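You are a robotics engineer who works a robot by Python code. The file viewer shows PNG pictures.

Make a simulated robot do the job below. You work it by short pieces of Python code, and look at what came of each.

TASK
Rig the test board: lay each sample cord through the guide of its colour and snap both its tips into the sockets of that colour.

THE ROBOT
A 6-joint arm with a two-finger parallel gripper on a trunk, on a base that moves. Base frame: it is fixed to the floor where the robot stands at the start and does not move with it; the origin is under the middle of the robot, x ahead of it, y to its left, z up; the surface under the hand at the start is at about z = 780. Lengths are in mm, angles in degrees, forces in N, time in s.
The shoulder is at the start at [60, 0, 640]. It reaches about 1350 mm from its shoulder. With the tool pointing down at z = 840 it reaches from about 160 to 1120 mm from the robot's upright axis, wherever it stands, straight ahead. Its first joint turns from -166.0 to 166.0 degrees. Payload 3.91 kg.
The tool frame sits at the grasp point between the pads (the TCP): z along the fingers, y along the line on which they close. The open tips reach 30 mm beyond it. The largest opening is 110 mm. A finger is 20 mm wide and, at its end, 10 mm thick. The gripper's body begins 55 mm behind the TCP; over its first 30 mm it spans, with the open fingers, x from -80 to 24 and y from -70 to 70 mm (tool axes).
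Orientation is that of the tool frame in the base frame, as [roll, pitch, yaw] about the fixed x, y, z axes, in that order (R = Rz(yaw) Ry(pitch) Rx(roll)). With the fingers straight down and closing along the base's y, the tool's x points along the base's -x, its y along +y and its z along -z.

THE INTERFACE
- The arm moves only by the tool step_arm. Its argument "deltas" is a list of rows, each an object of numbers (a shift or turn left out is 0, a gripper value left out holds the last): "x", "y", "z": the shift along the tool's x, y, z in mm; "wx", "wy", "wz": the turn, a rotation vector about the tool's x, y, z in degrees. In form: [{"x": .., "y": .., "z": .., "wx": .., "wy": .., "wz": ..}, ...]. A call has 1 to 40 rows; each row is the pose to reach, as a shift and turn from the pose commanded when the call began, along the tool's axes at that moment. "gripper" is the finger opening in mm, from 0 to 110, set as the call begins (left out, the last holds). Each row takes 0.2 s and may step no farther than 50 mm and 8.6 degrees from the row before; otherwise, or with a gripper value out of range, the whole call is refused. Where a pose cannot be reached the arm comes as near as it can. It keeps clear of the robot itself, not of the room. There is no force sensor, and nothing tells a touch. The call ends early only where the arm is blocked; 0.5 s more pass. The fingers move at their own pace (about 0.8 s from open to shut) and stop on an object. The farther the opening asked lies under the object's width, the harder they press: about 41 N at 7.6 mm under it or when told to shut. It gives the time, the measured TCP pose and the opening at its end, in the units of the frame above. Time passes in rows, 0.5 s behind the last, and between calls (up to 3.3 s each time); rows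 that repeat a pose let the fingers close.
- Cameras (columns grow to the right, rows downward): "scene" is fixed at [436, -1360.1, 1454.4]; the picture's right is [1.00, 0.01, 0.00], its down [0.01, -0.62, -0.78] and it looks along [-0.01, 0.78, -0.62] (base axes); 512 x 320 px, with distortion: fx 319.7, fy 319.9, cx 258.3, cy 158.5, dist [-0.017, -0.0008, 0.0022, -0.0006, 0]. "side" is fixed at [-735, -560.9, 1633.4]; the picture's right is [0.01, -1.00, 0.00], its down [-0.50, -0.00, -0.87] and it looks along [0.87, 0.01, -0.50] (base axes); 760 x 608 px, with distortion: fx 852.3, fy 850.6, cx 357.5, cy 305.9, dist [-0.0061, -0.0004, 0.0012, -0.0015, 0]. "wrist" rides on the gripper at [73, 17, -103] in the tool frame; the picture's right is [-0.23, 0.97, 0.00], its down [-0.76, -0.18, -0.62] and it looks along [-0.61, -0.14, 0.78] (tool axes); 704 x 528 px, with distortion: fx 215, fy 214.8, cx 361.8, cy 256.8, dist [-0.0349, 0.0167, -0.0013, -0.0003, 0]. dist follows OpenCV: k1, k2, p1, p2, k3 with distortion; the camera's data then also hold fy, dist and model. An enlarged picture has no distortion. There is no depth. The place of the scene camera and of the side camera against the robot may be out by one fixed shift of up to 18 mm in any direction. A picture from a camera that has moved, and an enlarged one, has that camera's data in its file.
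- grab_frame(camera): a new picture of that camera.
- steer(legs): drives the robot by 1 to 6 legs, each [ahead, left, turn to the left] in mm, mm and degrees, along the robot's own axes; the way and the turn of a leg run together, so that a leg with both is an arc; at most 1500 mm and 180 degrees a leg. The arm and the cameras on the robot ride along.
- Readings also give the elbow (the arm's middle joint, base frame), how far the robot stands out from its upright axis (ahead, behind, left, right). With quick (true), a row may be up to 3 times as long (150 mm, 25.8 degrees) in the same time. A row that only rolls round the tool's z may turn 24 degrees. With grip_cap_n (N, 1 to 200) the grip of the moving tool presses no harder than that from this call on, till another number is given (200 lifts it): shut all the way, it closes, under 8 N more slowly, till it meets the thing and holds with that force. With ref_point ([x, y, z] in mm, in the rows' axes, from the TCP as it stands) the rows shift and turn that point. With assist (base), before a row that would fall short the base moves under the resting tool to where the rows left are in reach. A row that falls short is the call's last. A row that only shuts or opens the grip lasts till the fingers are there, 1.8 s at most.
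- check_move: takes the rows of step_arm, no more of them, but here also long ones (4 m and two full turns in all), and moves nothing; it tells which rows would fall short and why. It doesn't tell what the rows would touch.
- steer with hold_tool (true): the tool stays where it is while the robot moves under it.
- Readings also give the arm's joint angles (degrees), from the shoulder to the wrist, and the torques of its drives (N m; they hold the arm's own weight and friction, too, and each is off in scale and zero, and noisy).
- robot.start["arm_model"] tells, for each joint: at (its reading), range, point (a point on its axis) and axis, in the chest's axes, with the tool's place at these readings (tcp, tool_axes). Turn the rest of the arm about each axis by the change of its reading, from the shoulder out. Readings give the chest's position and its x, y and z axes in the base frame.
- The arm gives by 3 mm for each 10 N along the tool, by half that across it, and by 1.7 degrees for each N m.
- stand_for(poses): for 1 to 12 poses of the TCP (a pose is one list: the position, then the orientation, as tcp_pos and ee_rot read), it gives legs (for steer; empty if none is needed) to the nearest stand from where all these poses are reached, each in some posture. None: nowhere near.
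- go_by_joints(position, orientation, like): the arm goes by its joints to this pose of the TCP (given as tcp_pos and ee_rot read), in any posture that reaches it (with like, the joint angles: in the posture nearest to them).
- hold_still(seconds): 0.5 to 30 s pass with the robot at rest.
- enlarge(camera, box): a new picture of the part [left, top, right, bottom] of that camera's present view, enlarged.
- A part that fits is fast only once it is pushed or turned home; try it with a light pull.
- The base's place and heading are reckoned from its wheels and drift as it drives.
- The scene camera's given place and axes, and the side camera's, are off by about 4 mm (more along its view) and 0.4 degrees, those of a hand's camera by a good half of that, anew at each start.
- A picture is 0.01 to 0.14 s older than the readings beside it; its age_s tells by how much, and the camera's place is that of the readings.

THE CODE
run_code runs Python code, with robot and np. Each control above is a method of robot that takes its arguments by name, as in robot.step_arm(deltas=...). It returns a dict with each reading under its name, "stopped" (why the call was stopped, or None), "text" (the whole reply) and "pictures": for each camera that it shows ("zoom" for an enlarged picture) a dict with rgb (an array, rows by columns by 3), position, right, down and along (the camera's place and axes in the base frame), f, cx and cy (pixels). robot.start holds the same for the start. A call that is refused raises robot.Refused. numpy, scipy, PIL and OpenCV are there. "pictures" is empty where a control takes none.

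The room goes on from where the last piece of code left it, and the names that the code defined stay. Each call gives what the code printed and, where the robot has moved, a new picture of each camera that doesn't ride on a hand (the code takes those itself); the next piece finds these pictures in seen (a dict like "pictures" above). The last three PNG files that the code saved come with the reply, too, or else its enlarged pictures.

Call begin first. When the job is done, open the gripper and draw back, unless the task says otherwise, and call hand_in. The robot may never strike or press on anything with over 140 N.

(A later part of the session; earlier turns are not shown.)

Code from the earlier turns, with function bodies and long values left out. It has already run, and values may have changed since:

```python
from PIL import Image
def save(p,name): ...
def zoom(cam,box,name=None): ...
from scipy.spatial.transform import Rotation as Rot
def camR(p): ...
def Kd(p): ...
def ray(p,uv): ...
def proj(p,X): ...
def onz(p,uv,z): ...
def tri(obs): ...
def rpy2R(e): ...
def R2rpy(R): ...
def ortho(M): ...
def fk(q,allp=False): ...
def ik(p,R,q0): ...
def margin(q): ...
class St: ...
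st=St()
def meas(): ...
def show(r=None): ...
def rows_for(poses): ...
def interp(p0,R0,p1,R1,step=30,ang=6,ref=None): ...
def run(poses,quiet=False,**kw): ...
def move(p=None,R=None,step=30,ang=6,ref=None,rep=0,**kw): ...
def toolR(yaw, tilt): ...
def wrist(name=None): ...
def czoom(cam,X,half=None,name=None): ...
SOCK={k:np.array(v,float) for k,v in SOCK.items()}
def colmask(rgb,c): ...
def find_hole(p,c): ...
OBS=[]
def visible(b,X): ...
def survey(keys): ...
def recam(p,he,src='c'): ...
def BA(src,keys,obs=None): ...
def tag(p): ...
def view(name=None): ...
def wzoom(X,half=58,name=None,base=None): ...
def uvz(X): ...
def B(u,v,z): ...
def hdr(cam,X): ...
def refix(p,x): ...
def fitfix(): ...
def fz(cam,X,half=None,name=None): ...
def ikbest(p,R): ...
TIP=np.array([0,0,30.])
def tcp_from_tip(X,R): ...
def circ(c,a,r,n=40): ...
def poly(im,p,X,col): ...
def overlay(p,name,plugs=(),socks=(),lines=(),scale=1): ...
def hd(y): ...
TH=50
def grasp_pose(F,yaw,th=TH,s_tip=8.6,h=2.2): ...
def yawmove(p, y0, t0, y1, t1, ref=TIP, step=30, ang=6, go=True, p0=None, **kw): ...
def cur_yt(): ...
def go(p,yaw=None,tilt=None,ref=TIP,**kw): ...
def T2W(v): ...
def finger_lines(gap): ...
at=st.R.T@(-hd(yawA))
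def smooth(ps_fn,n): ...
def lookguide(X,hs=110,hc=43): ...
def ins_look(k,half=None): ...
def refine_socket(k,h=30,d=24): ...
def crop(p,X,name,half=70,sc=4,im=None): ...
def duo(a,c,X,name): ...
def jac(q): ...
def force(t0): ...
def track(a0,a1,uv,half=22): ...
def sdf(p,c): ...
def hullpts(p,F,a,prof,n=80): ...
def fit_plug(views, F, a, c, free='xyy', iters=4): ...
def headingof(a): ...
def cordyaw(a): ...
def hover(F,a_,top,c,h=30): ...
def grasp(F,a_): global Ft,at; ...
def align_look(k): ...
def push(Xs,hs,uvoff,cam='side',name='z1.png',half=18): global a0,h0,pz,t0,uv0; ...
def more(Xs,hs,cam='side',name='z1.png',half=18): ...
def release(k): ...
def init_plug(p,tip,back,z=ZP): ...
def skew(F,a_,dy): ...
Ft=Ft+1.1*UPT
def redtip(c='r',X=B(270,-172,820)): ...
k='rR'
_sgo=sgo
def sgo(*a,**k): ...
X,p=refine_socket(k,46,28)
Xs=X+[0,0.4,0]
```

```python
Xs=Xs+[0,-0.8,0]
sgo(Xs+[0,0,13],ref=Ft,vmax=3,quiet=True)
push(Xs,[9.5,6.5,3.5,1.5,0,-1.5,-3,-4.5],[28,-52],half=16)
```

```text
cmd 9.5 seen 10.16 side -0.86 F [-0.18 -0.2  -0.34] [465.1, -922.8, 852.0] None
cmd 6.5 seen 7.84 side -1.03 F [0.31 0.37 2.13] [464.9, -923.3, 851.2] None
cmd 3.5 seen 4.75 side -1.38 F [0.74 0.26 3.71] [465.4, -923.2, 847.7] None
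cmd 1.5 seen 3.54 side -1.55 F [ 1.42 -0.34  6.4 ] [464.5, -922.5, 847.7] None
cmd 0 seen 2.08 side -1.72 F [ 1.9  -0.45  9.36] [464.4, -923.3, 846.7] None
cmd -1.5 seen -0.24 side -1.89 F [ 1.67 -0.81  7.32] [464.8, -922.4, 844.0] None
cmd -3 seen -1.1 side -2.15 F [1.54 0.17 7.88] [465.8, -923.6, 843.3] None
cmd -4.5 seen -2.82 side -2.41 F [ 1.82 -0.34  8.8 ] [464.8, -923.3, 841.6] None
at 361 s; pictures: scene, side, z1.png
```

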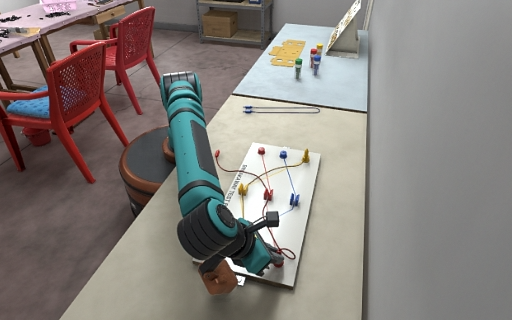

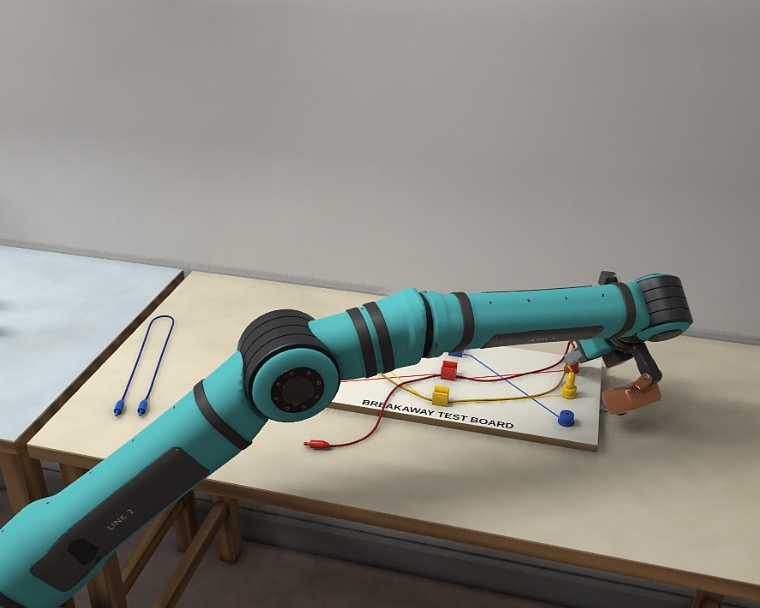

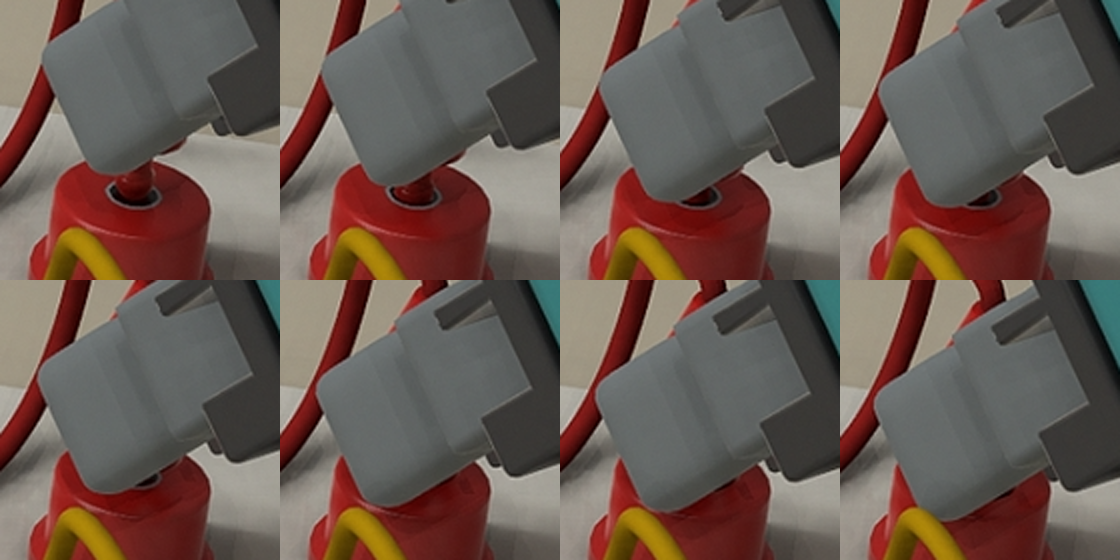

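```python
more(Xs,[-6,-7.5,-3,0,1.5,-1],half=16)
overlay(wzoom(T2W(Ft),58),'z3.png',[(T2W(Ft),st.R@at)],[Xs]);
```

```text
cmd -6 seen -2.91 side -2.32 F [ 2.14 -0.87 11.14] [464.8, -923.3, 841.6] None
cmd -7.5 seen -3.08 side -2.32 F [ 5.27 -2.02 15.59] [464.7, -923.3, 841.5] None
cmd -3 seen -3.16 side -2.24 F [3.72 0.53 6.36] [464.7, -923.3, 841.6] None
cmd 0 seen -2.91 side -2.32 F [3.01 1.01 1.7 ] [464.8, -923.3, 841.6] None
cmd 1.5 seen -2.48 side -2.32 F [ 2.43  0.87 -2.45] [464.9, -923.3, 841.7] None
cmd -1 seen -2.13 side -2.49 F [ 0.35  0.75 -0.48] [465.0, -923.2, 841.7] None
at 364 s; pictures: scene, side, z1.png, z3.png
```

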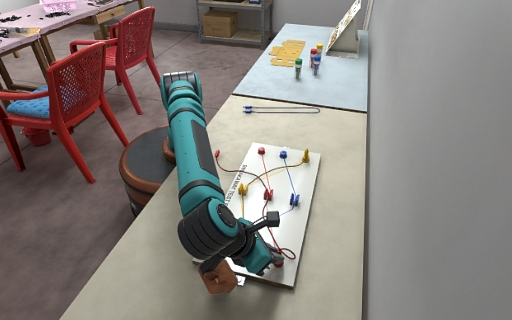

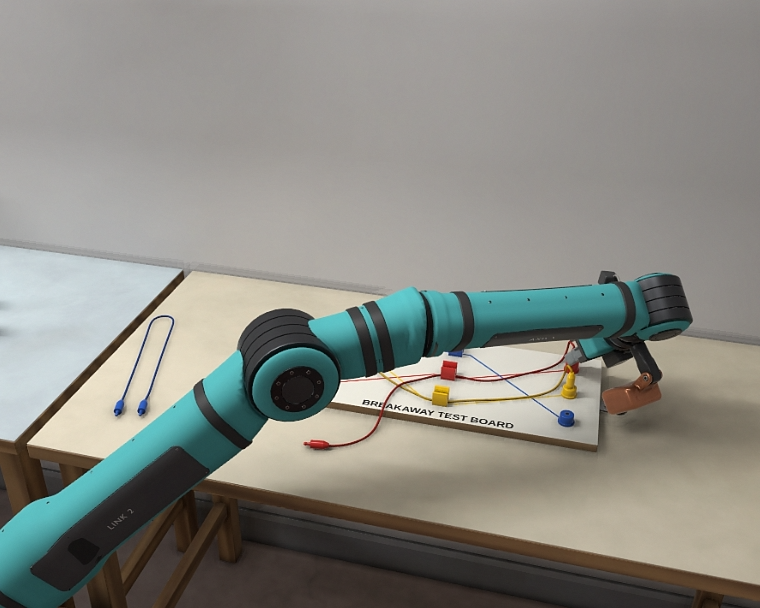

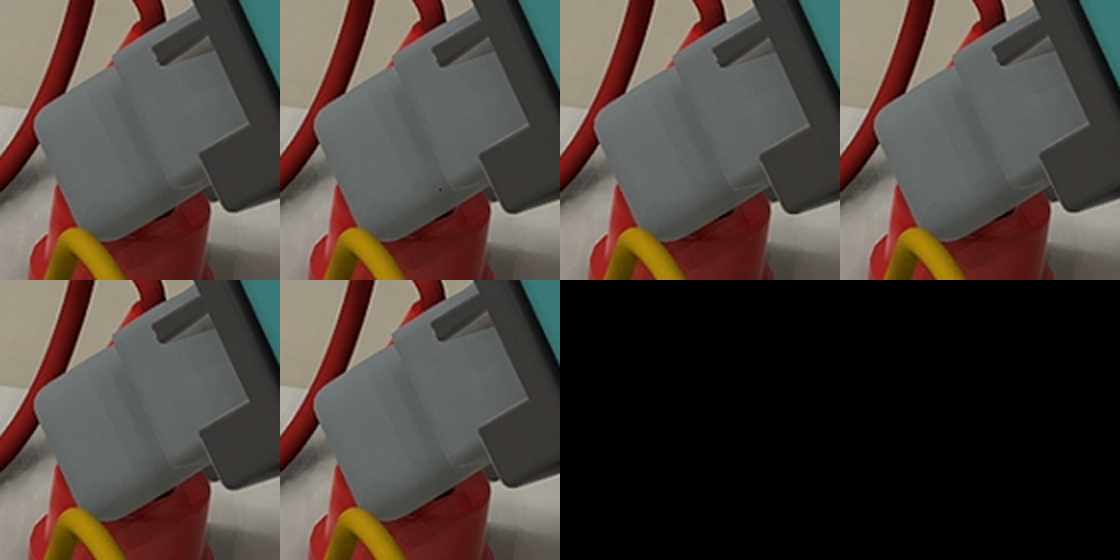

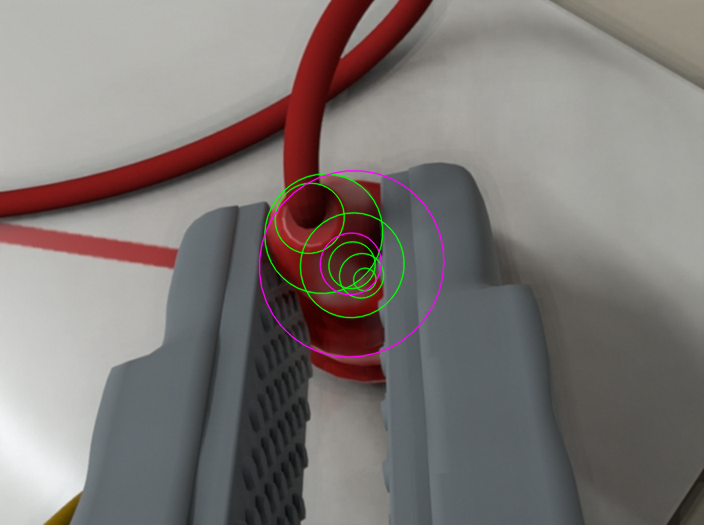

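```python
move(gripper=21,rep=2,quiet=True)
sgo(T2W(TIP)-st.R[:,2]*35+[0,0,15],vmax=8,quiet=True)
sgo(T2W(TIP)+[0,0,55],26,25,vmax=12)
X=SOCK[k];a=fz('side',X+[-30,0,10],name='z1.png');c=fz('scene',X+[-30,0,10],name='z2.png')
sgo(B(-100,-40,960),40,0,vmax=25,quiet=True)
sgo(B(100,-180,940),170,0,vmax=35,amax=7,quiet=True)
sgo(B(170,-220,860),255,5,vmax=35,amax=7,gripper=40)
b=view();Rt=wzoom(B(163,-220,787),58,'z3.png',b)
```

```text
t 369.7 tcp [450.2, -930.0, 943.4] rot [180.0, -25.0, 25.9] gap 21.2 q [72.2, 49.5, 0.0, 29.9, 25.4, 102.7, 87.0] stop None
t 382.7 tcp [294.2, -477.3, 889.8] rot [-180.0, -5.3, -105.2] gap 40.3 q [62.5, -6.0, 0.0, 115.5, -3.7, 66.6, -136.1] stop None
at 383 s; pictures: scene, side, z1.png, z2.png, z3.png
```

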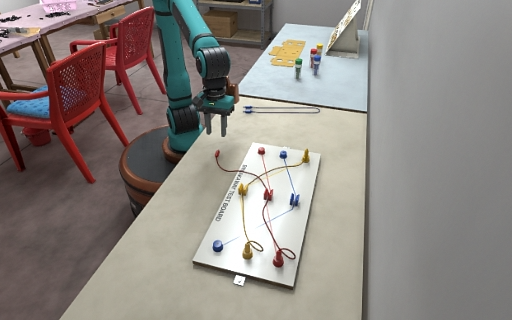

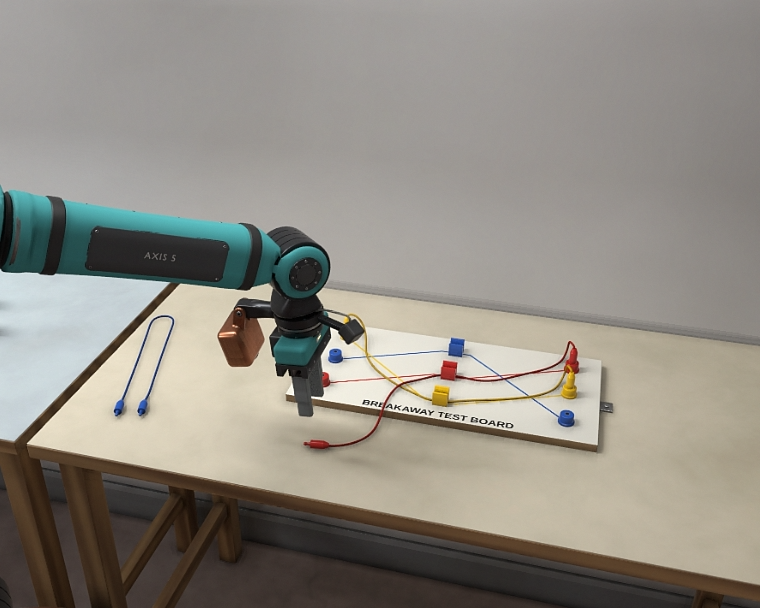

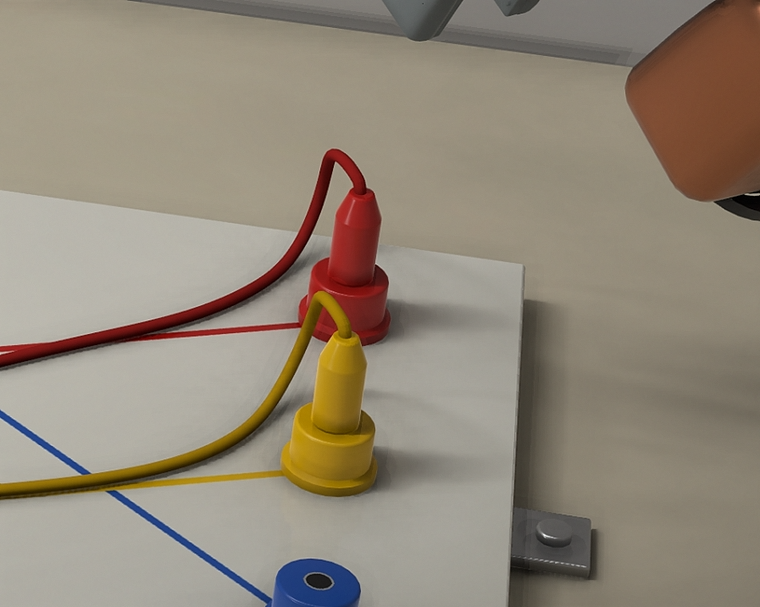

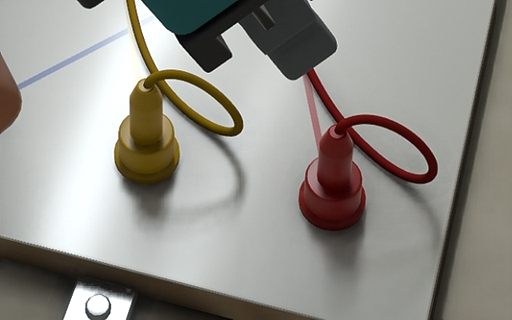

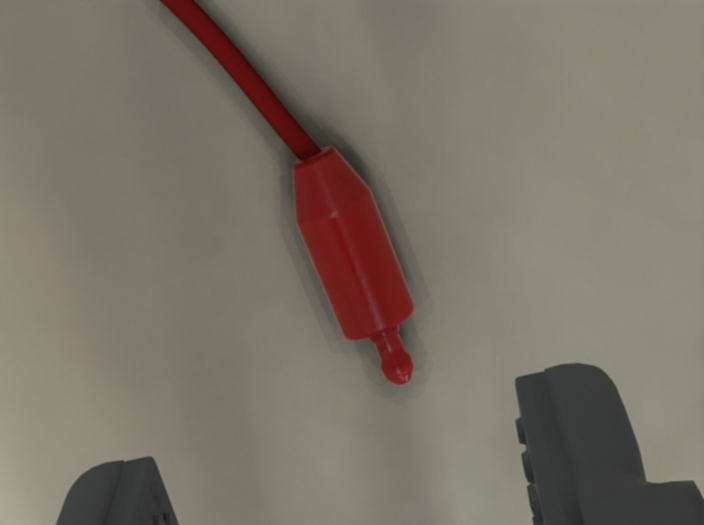

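```python
F0,a0_=init_plug(Rt,(401,381),(313,157));F0,a0_,e=fit_plug([Rt],F0,a0_,'r');print(F0,uvz(F0),cordyaw(a0_),e)
for dy in (0,-4):
    Fg,ag=skew(F0,a0_,dy);gp,gR=grasp_pose(Fg,cordyaw(ag));print(dy,ik(gp,gR,st.r['joint angles']))
DY=-3
Fg,ag=skew(F0,a0_,DY);gp,gR=grasp_pose(Fg,cordyaw(ag))
sgo(gp+gR@TIP+[0,0,70],cordyaw(ag),-TH,gripper=28,quiet=True)
sgo(gp+gR@TIP+[0,0,28],vmax=10)
p=wzoom(F0-a0_*12,58);F2,a2,e=fit_plug([Rt,p],F0,a0_,'r','xyzy');print('refit',F2,F2-F0,cordyaw(a2),e)
overlay(p,'z1.png',[(F2,a2)]);overlay(Rt,'z2.png',[(F2,a2)])
fz('side',F2+[-20,-70,30],110,'z3.png');
```

```text
len 38.70977849317547
[ 296.08 -476.38  786.2 ] [ 173.53 -221.93  786.2 ] 264.0556341169387 0.10006485997007628
0 (array([  71.86,   16.65,    0.  ,  105.89,   18.8 ,  104.12, -159.22]), np.float64(6.540510128838e-12))
-4 (array([  72.76,   16.2 ,    0.  ,  106.54,   21.05,  103.04, -156.77]), np.float64(5.693133849253265e-12))
t 388.0 tcp [289.0, -506.3, 837.5] rot [-179.9, 44.9, -99.6] gap 28.4 q [72.6, 12.7, 0.0, 106.0, 19.2, 102.0, -156.0] stop None
refit [ 295.96 -476.49  787.12] [-0.12 -0.11  0.92] 263.68546522975714 0.20325092793728777
at 388 s; pictures: scene, side, z1.png, z2.png, z3.png
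```

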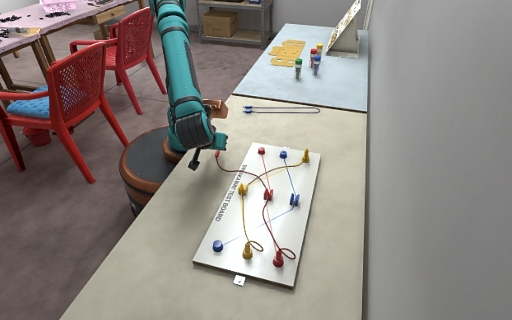

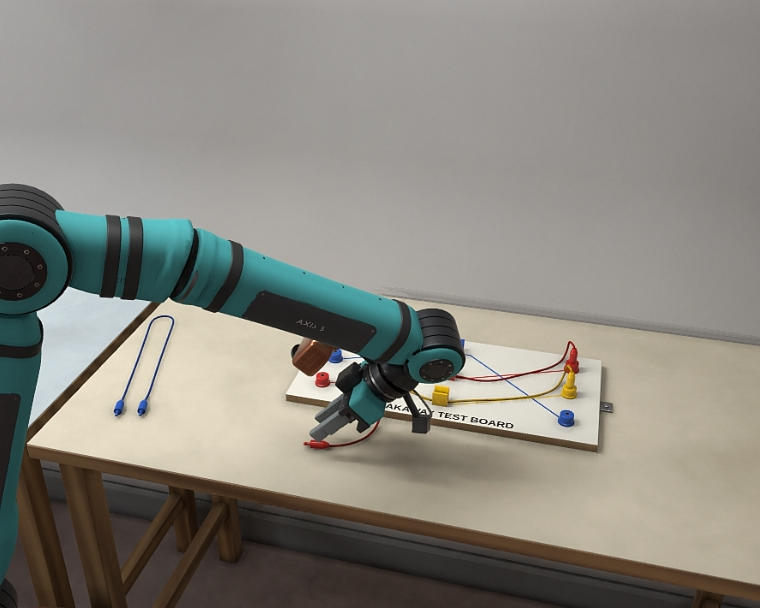

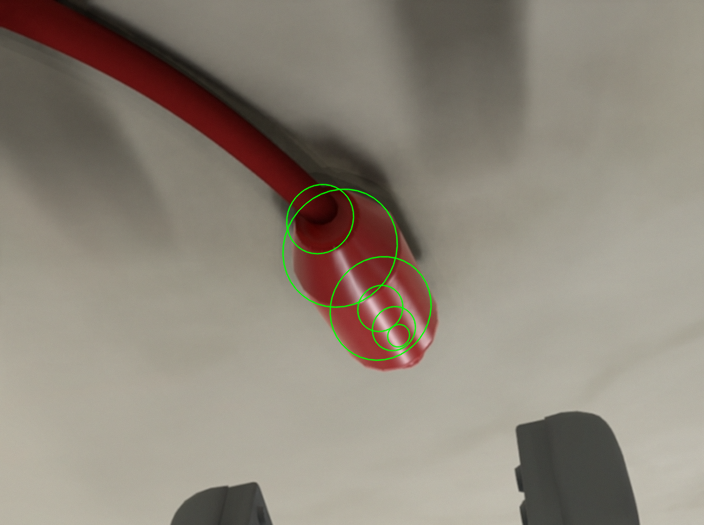

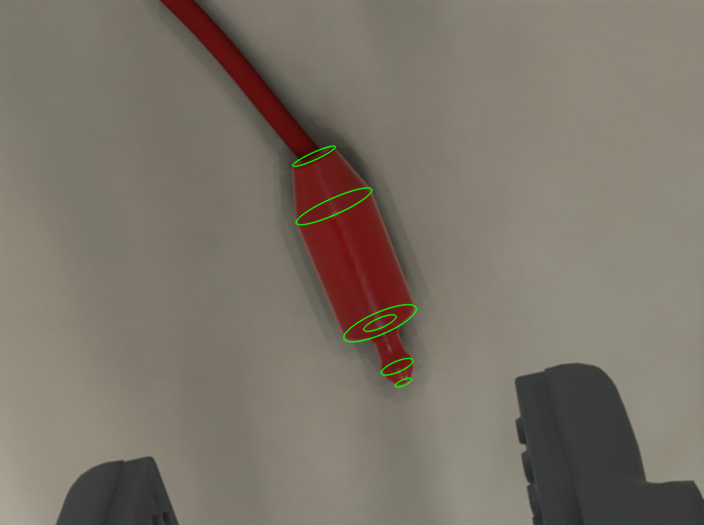

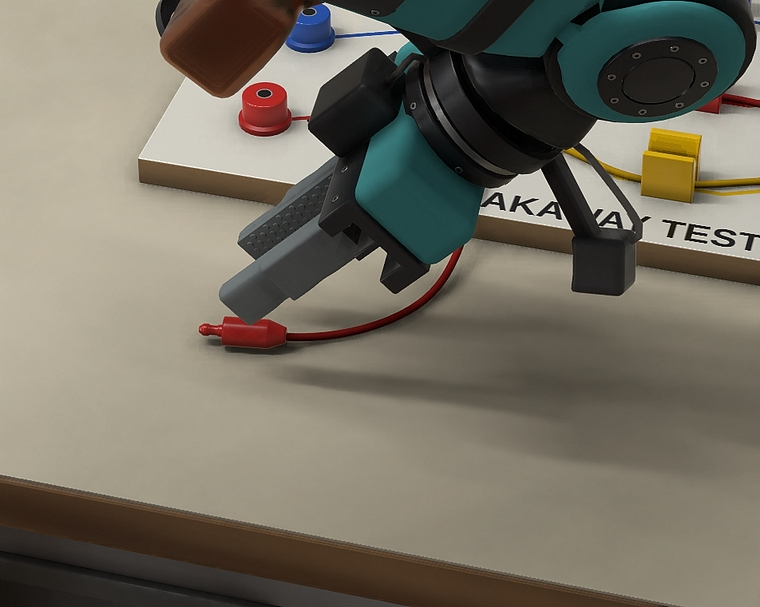

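```python
print(st.r['text']);print(st.r.keys())
print(cur_yt(),st.p,R2rpy(st.R),TH)
pm,Rm=meas();print(pm-st.p,np.degrees(Rot.from_matrix(st.R.T@Rm).as_rotvec()))
c=robot.check_move(deltas=[dict(wy=-2.5),dict(wy=-5),dict(wy=2.5),dict(wy=5)]);print(c['text'])
```

```text
time: 388.0
tcp_pos: [289.0, -506.3, 837.5]
ee_rot: [-179.9, 44.9, -99.6]
finger_gap: 28.4
joint angles: [72.6, 12.7, 0.0, 106.0, 19.2, 102.0, -156.0]
joint torques: [0.3, -34.11, -0.02, -17.95, 0.46, 0.73, 0.19]
elbow: [111.2, -169.3, 1207.2]
joints allow a turn about the tool's z of: [320.0, 0.0]
robot x, y, heading: [1.8, 2.6, -0.2]
stands out: [343.0, 305.0, 305.0, 711.0]
chest position: [60.5, -1.1, 639.6]
chest axes: [[1.0, 0.0, -0.0019], [0.0, 1.0, 0.0029], [0.0019, -0.0029, 1.0]]
dict_keys(['stopped', 'text', 'time', 'tcp_pos', 'ee_rot', 'finger_gap', 'joint angles', 'joint torques', 'elbow', "joints allow a turn about the tool's z of", 'robot x, y, heading', 'stands out', 'chest position', 'chest axes', 'pictures'])
(np.float64(261.0556341169387), np.float64(-50.0)) [ 291.95 -507.68  835.68] [-180.     50.    -98.94] 50
[-2.95  1.38  1.82] [0.58 5.1  0.44]
every row is in reach
at 388 s; pictures: scene, side
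```

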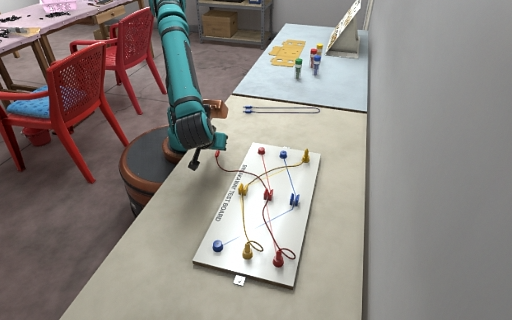

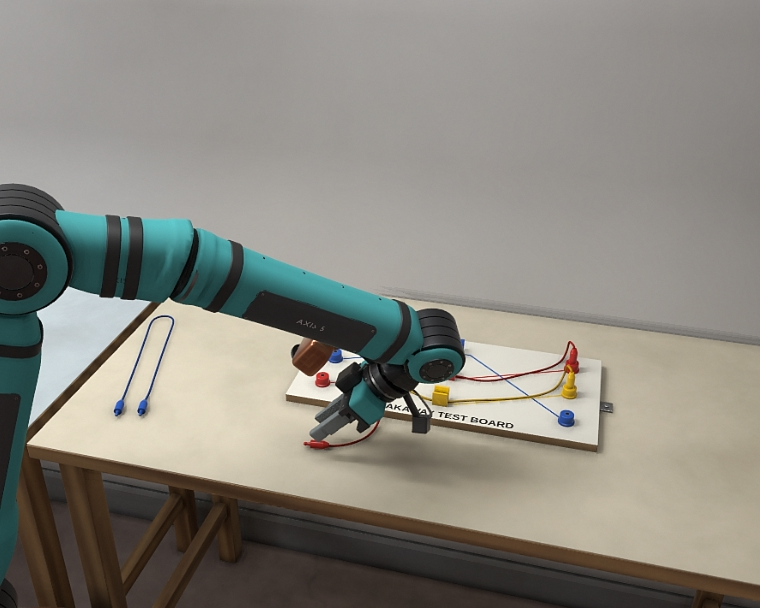

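```python
uo={}
for o in OBS:
    p_=o[1];uo[tuple(p_['tp'])]=(p_['tp']-p_['cp'],Rot.from_matrix(p_['tR']@p_['cR'].T).as_rotvec())
OFFp=np.mean([v[0] for v in uo.values()],0);OFFw=np.mean([v[1] for v in uo.values()],0);print(OFFp,np.degrees(OFFw))
def meas_c():
    pm,Rm=meas();return pm-OFFp,Rot.from_rotvec(-OFFw).as_matrix()@Rm
def resync(n=8):
    st.p,st.R=meas_c();p0=st.p.copy();D=[]
    for i in range(n):
        move(p0+np.array([[8,0,8],[0,8,16],[-8,0,8],[0,-8,0]][i%4]),step=12,quiet=True);pm,Rm=meas_c()
        D.append(np.r_[pm-st.p,np.degrees(Rot.from_matrix(Rm@st.R.T).as_rotvec())])
    D=np.array(D);print('mean',D.mean(0),'sd',D.std(0));st.p=st.p+D.mean(0)[:3];st.R=Rot.from_rotvec(np.radians(D.mean(0)[3:])).as_matrix()@st.R
_run=run
def run(poses,quiet=False,**kw):
    r=_run(poses,quiet=quiet,**kw);pm,Rm=meas_c();e=np.degrees(np.linalg.norm(Rot.from_matrix(Rm@st.R.T).as_rotvec()));d=np.linalg.norm(pm-st.p)
    extra=[l for l in r['text'].split('\n') if not any(l.startswith(s_) for s_ in ['time','tcp_pos','ee_rot','finger_gap','joint ','elbow','robot x','stands out','chest ','joints allow'])]
    if extra: print('NOTE',extra)
    if e>1.5 or d>9: raise RuntimeError(f'pose mismatch {d:.1f} mm {e:.1f} deg')
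    return r
st.p,st.R=meas_c()
sgo(T2W(TIP)+[0,0,25],255,-30,vmax=8)
resync();print(cur_yt())
```

```text
[-1.9   0.83  0.58] [0.13 0.06 0.06]
t 389.3 tcp [287.6, -500.5, 868.4] rot [179.9, 30.1, -104.7] gap 28.4 q [71.4, 6.3, 0.0, 107.3, 15.9, 92.1, -149.8] stop None
mean [ 1.17 -0.88 -0.34  0.1  -0.02 -0.07] sd [0.74 0.91 0.99 0.06 0.05 0.05]
(np.float64(255.2234908274176), np.float64(-30.094455534231866))
at 396 s; pictures: scene, side
```

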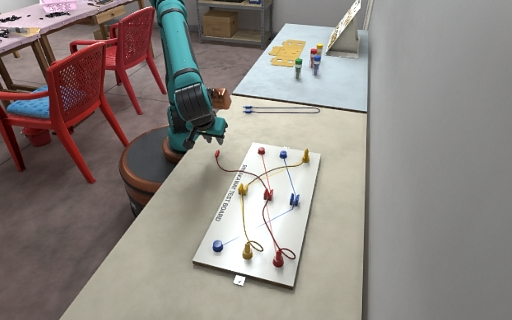

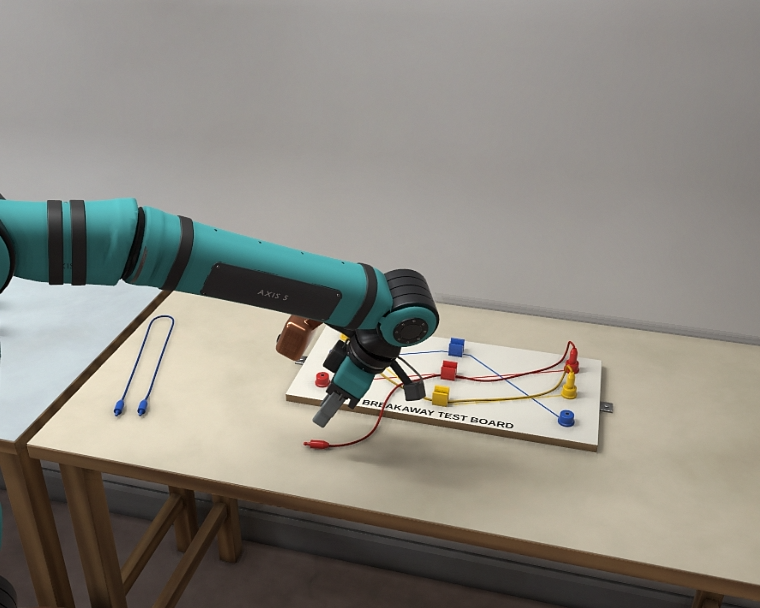

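```python
_run2=run
def run(poses,quiet=False,**kw):
    sub=poses if len(poses)<=40 else [poses[int(i)] for i in np.linspace(0,len(poses)-1,40)]
    c=robot.check_move(deltas=rows_for(sub))
    if 'every row is in reach' not in c['text']: raise RuntimeError(c['text'])
    return _run2(poses,quiet=quiet,**kw)
p=wzoom(F0-a0_*12,58);F1,a1,e=fit_plug([Rt,p],F0,a0_,'r','xyzy');print('refit',F1,F1-F0,cordyaw(a1),e)
Fg,ag=skew(F0,a0_,-4);gp,gR=grasp_pose(Fg,cordyaw(ag))
sgo(gp+gR@TIP+[0,0,30],cordyaw(ag),-42,vmax=8,quiet=True)
sgo(gp+gR@TIP+[0,0,12],cordyaw(ag),-TH,vmax=5)
p=wzoom(F0-a0_*12,58);F2,a2,e=fit_plug([Rt,p],F0,a0_,'r','xyzy');print('refit',F2,F2-F0,cordyaw(a2),e)
overlay(p,'z1.png',[(F2,a2)]);overlay(Rt,'z2.png',[(F2,a2)])
overlay(fz('side',T2W([0,0,22])),'z3.png',[(F2,a2)],lines=finger_lines(48.3));
```

```text
refit [ 296.25 -475.52  782.47] [ 0.17  0.86 -3.73] 264.67887217786915 0.3176013170847084
t 398.9 tcp [289.3, -507.1, 819.2] rot [179.9, 49.9, -99.9] gap 28.4 q [73.1, 15.0, 0.0, 106.5, 20.8, 104.1, -156.7] stop None
refit [ 296.07 -476.43  786.82] [-0.01 -0.05  0.62] 263.50327805995255 0.1826945553731071
at 399 s; pictures: scene, side, z1.png, z2.png, z3.png
```

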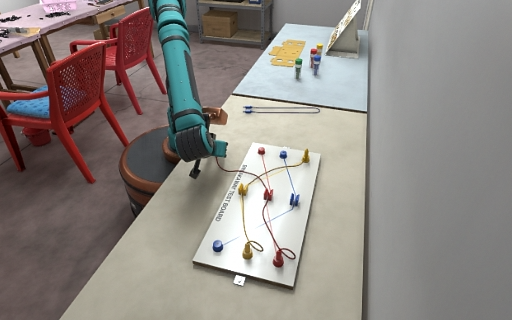

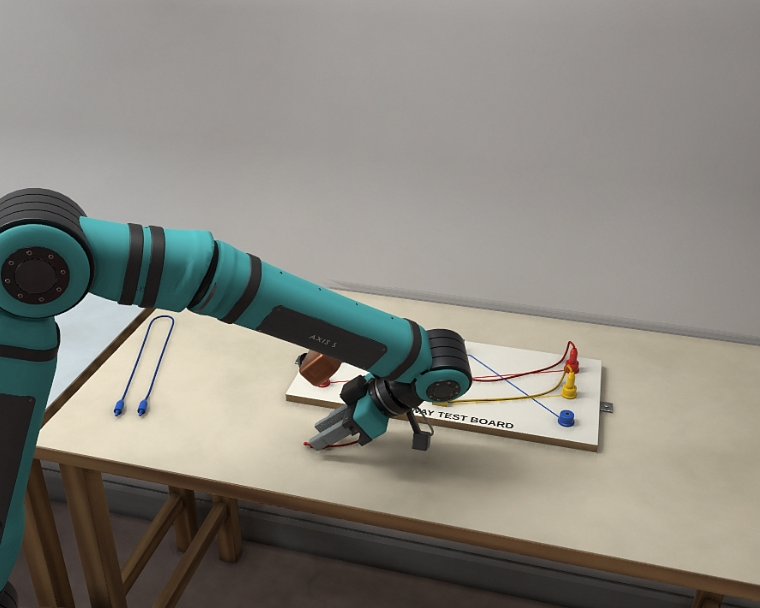

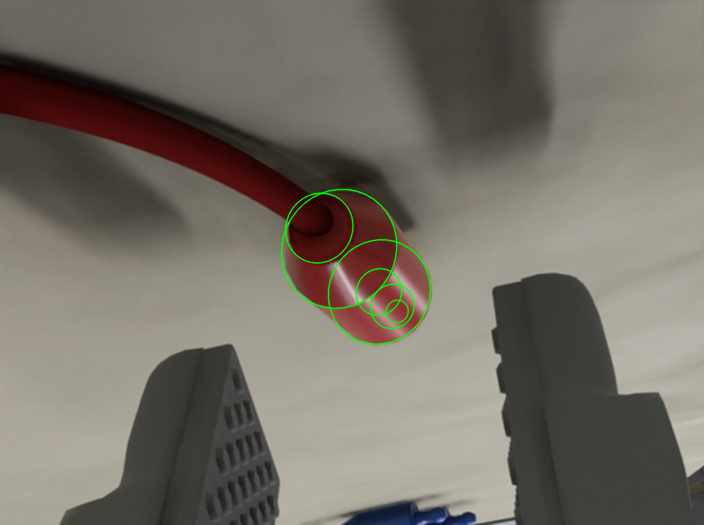

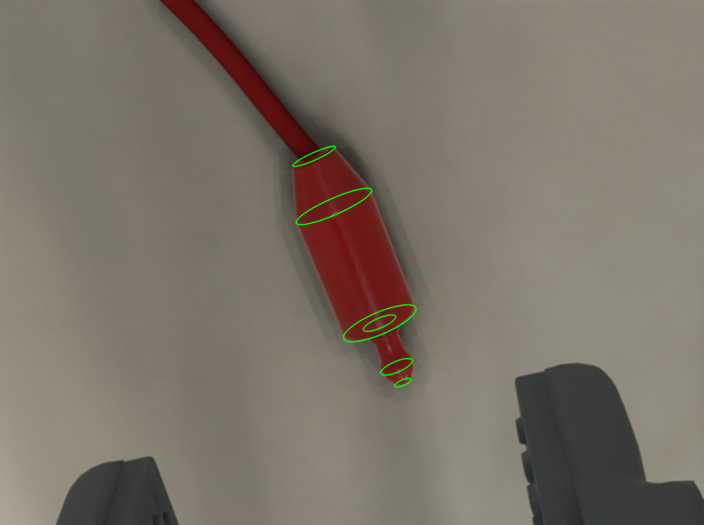

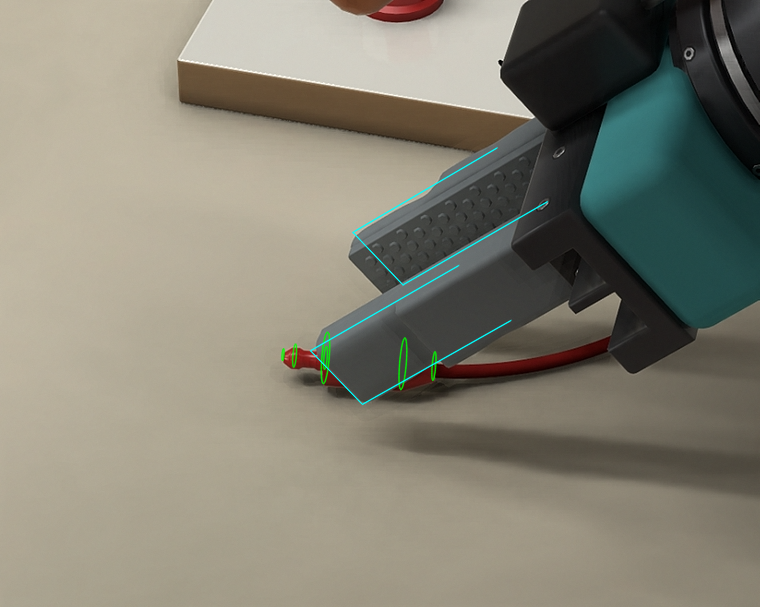

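```python
def grasp(F,a_,lift_tilt=-40):
    global Ft,at
    yw=cordyaw(a_);gp,gR=grasp_pose(F,yw)
    move(gp+[0,0,6],gR,step=8,quiet=True);t0=st.r['joint torques'];move(gp,gR,step=3,quiet=True);print('force',force(t0))
    overlay(wzoom(T2W([0,0,22]),58),'z1.png',[(F,a_)],lines=finger_lines(28.3))
    move(gripper=0,rep=4)
    Ft=st.R.T@(F-st.p);at=st.R.T@a_
    sgo(T2W(TIP)+[0,0,35]-a_*10,yw,lift_tilt,vmax=8)
    overlay(wzoom(T2W([0,0,22]),58),'z2.png',[(T2W(Ft),st.R@at)])
    overlay(fz('side',T2W([0,0,22])),'z3.png',[(T2W(Ft),st.R@at)])
F2[2]=786.7;Fg,ag=skew(F2,a2,-3.5)
grasp(Fg,ag)
```

```text
force [-1.22 -0.89 -0.01]
t 401.5 tcp [289.0, -506.8, 809.1] rot [179.7, 49.8, -100.0] gap 11.4 q [73.0, 15.4, 0.0, 107.2, 20.7, 103.1, -157.0] stop None
t 403.5 tcp [288.5, -512.8, 847.5] rot [179.5, 40.1, -100.1] gap 11.4 q [72.3, 11.4, 0.0, 105.4, 17.4, 99.4, -155.1] stop None
at 403 s; pictures: scene, side, z1.png, z2.png, z3.png
```

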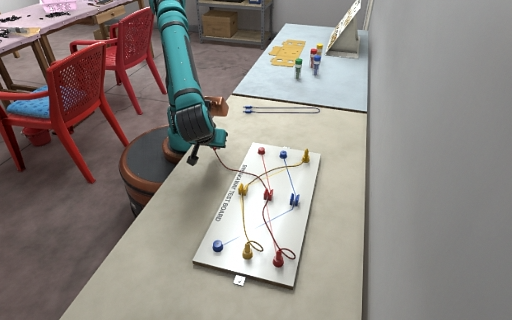

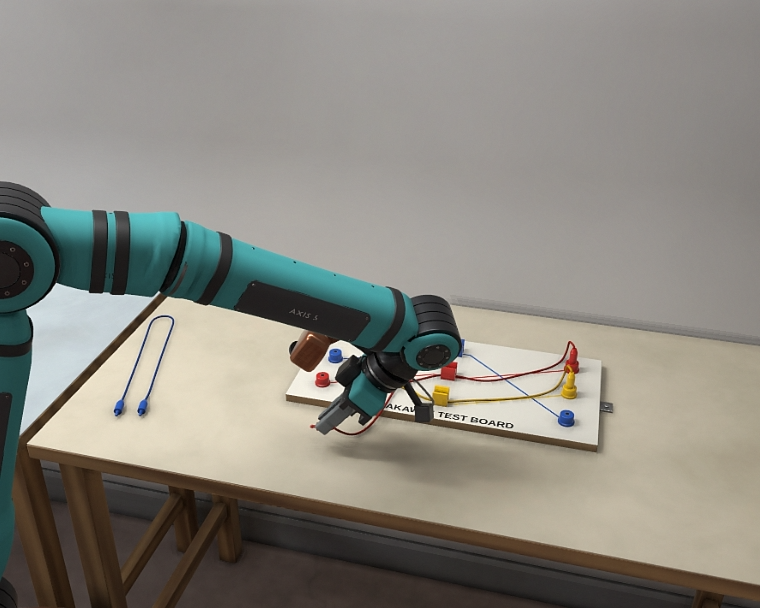

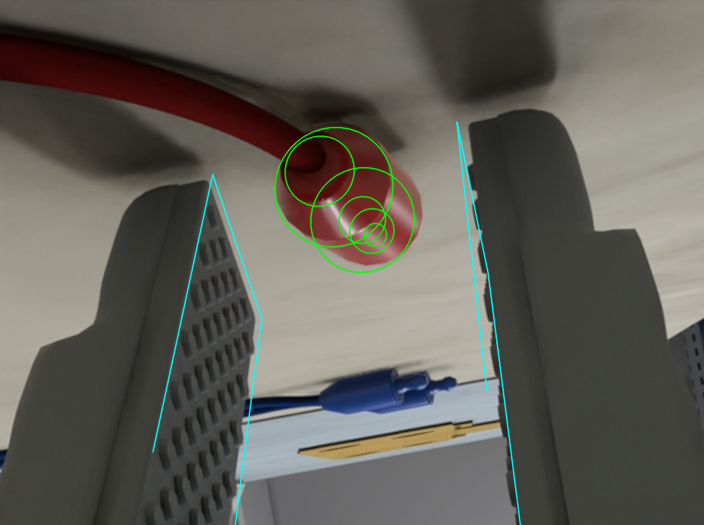

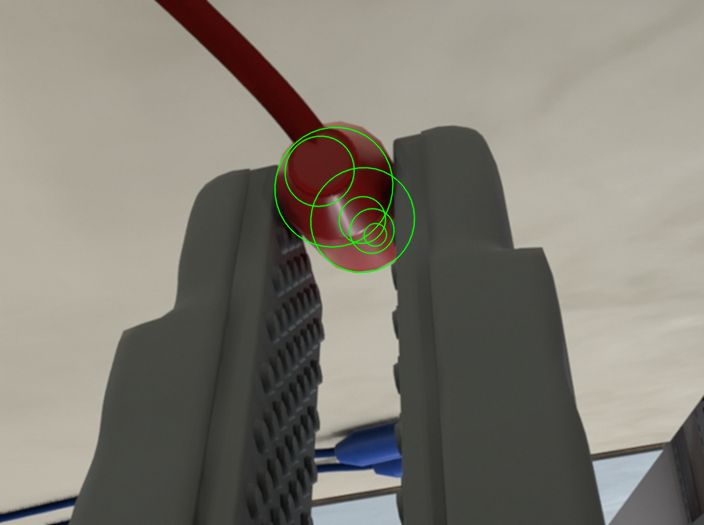

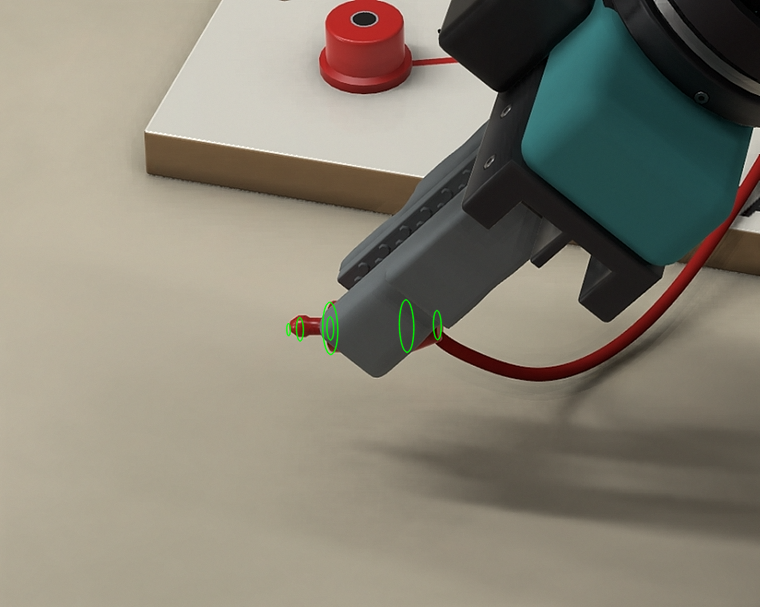

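```python
k='rL'
sgo(B(195,-170,868),258,-10,ref=Ft,vmax=12,quiet=True)
sgo(B(222,-100,868),256,25,ref=Ft,vmax=12,quiet=True)
sgo(B(230,-78,852),256,40,ref=Ft,vmax=10)
p=wzoom(SOCK[k],58);e=find_hole(p,k[0]);print(e)
overlay(p,'z1.png',[(T2W(Ft),st.R@at)],[SOCK[k]])
a=fz('side',B(100,-50,820),130,'z2.png')
if e:
    Xs=onz(p,e[0],SOCK[k][2]);print(Xs-SOCK[k])
    sgo(Xs+[0,0,27],ref=Ft,vmax=8,quiet=True)
    sgo(Xs+[0,0,14],ref=Ft,vmax=5)
    A,C=align_look(k)
```

```text
t 410.3 tcp [454.4, -438.2, 883.8] rot [179.8, -40.1, -104.0] gap 11.4 q [36.0, -3.5, 0.0, 118.8, -45.4, 57.0, -88.8] stop None
None
at 410 s; pictures: scene, side, z1.png, z2.png
```

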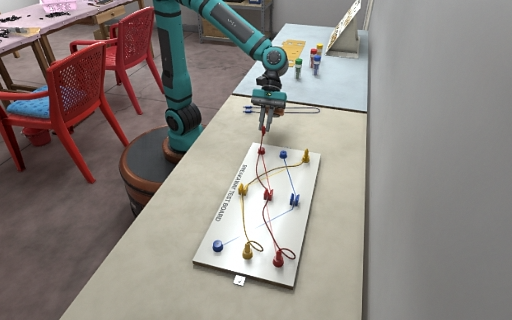

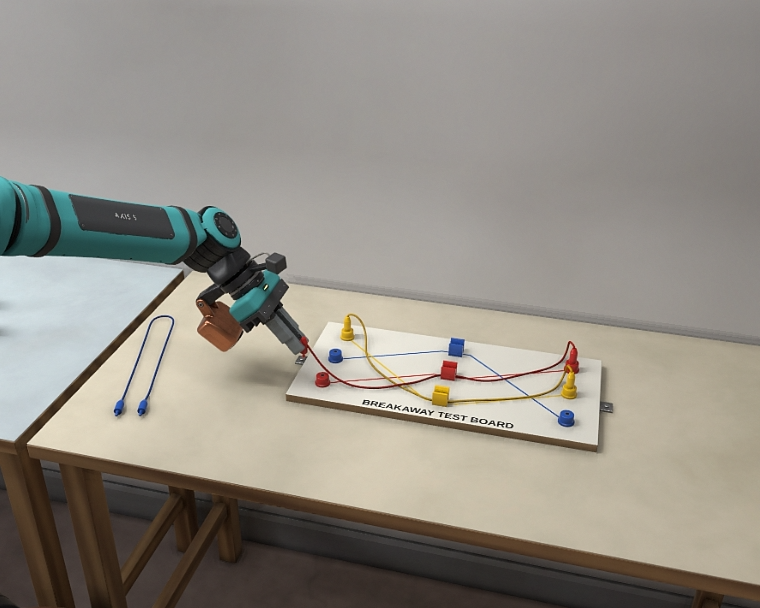

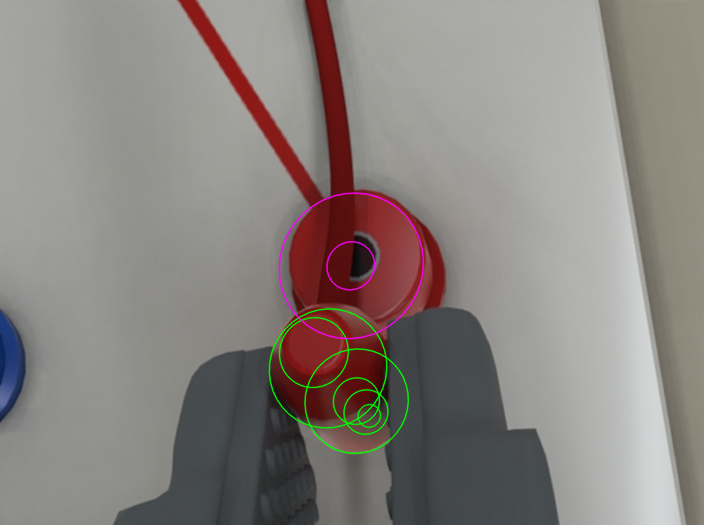

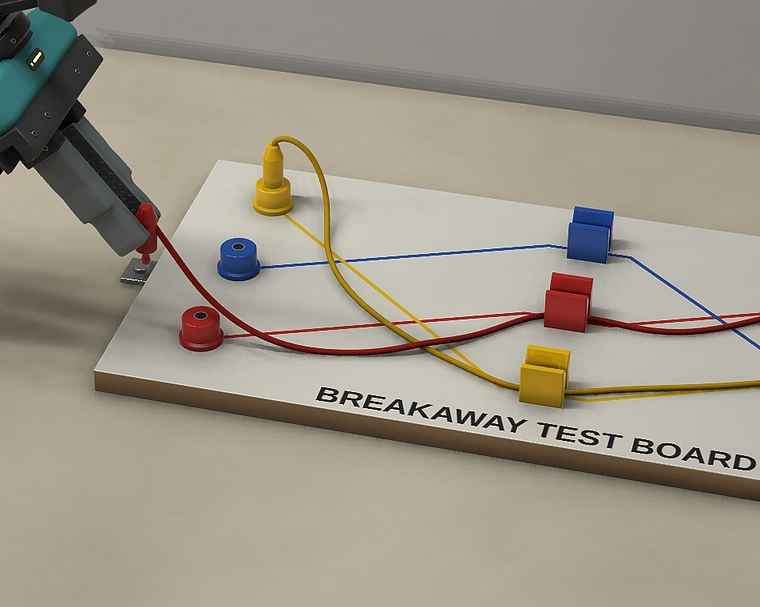

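```python
Xs=onz(p,(356,256.5),SOCK[k][2]);print(Xs-SOCK[k])
sgo(Xs+[0,0,27],ref=Ft,vmax=8,quiet=True)
sgo(Xs+[0,0,14],ref=Ft,vmax=5)
A,C=align_look(k)
a=fz('side',B(150,-60,820),80,'z2.png')
```

```text
[-1.4  -0.86  0.  ]
t 413.2 tcp [446.7, -468.2, 856.9] rot [179.8, -40.1, -104.0] gap 11.4 q [39.2, -1.3, 0.0, 119.5, -47.0, 52.9, -88.6] stop None
pred hole [306.77 423.48] axis point at ball height [304.88 352.2 ] px/mm 14.33527166382841
pred hole [302.57 394.21] axis point at ball height [303.22 342.88] px/mm 10.591119498594345
at 413 s; pictures: scene, side, z4.png, z2.png
```

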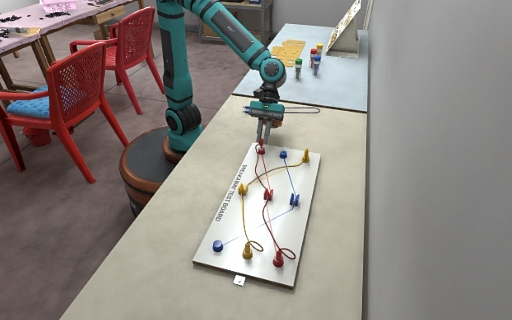

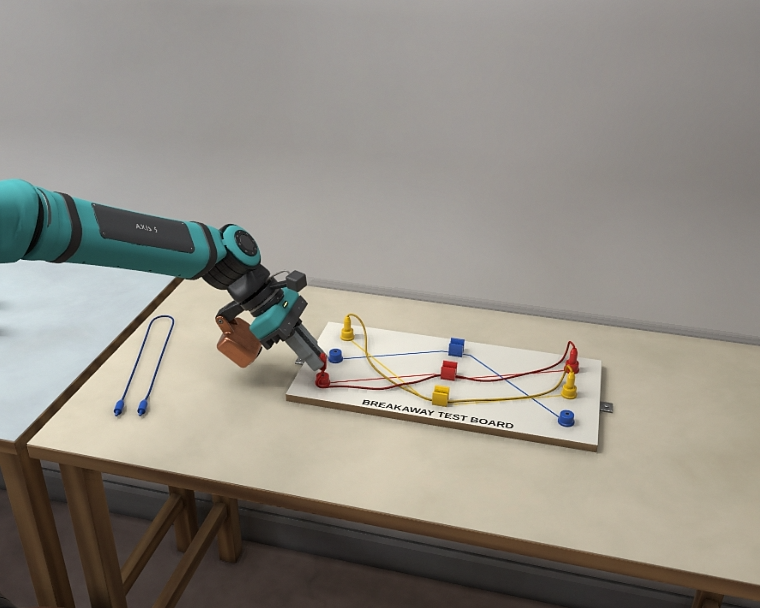

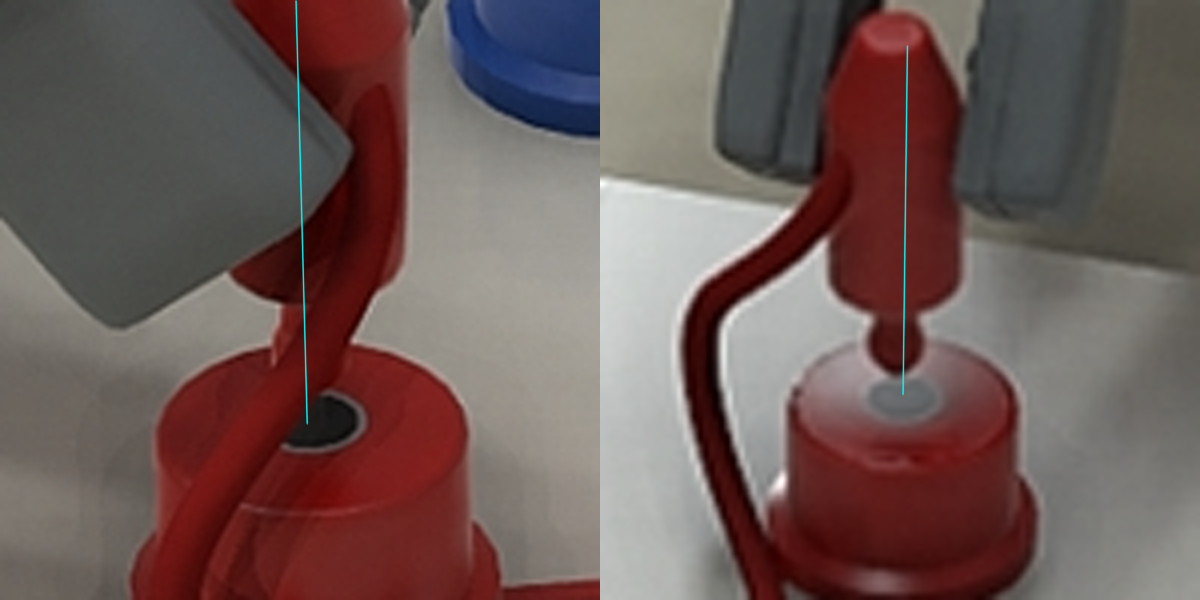

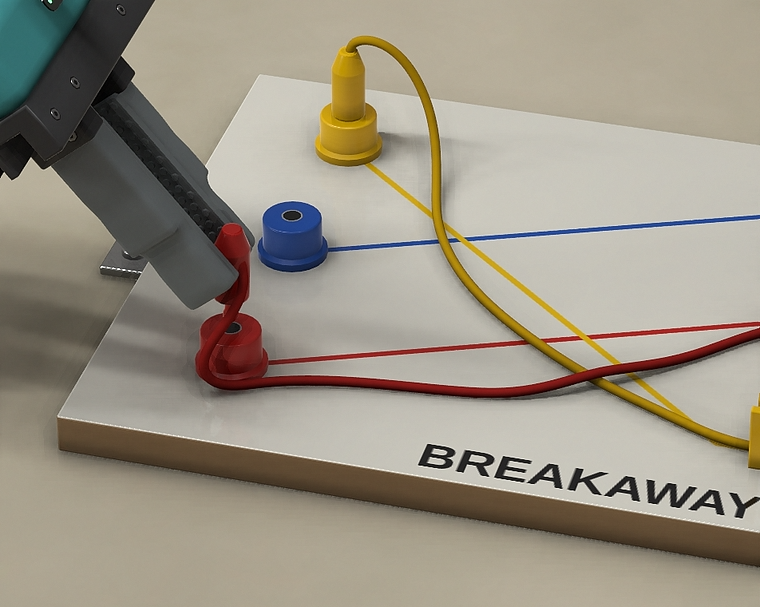

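```python
XsrL=Xs.copy()
sgo(Xs+[0,0,30],ref=Ft,vmax=6,quiet=True)
sgo(B(232,-80,858),256,40,ref=Ft,vmax=8,quiet=True)
tiles=[]
def tile():
    X=T2W(Ft)+[0,-15,8];a=fz('side',X);c=fz('scene',X);tiles.append(np.vstack([crop(a,X,None,150,1),crop(c,X,None,75,2)]))
tile()
for yw in (230,205,185):
    sgo(B(232,-80,862),yw,36,ref=Ft,vmax=8,amax=4,quiet=True);tile()
Image.fromarray(np.hstack(tiles)).save('z1.png')
```

```text
at 423 s; pictures: scene, side, z1.png
```

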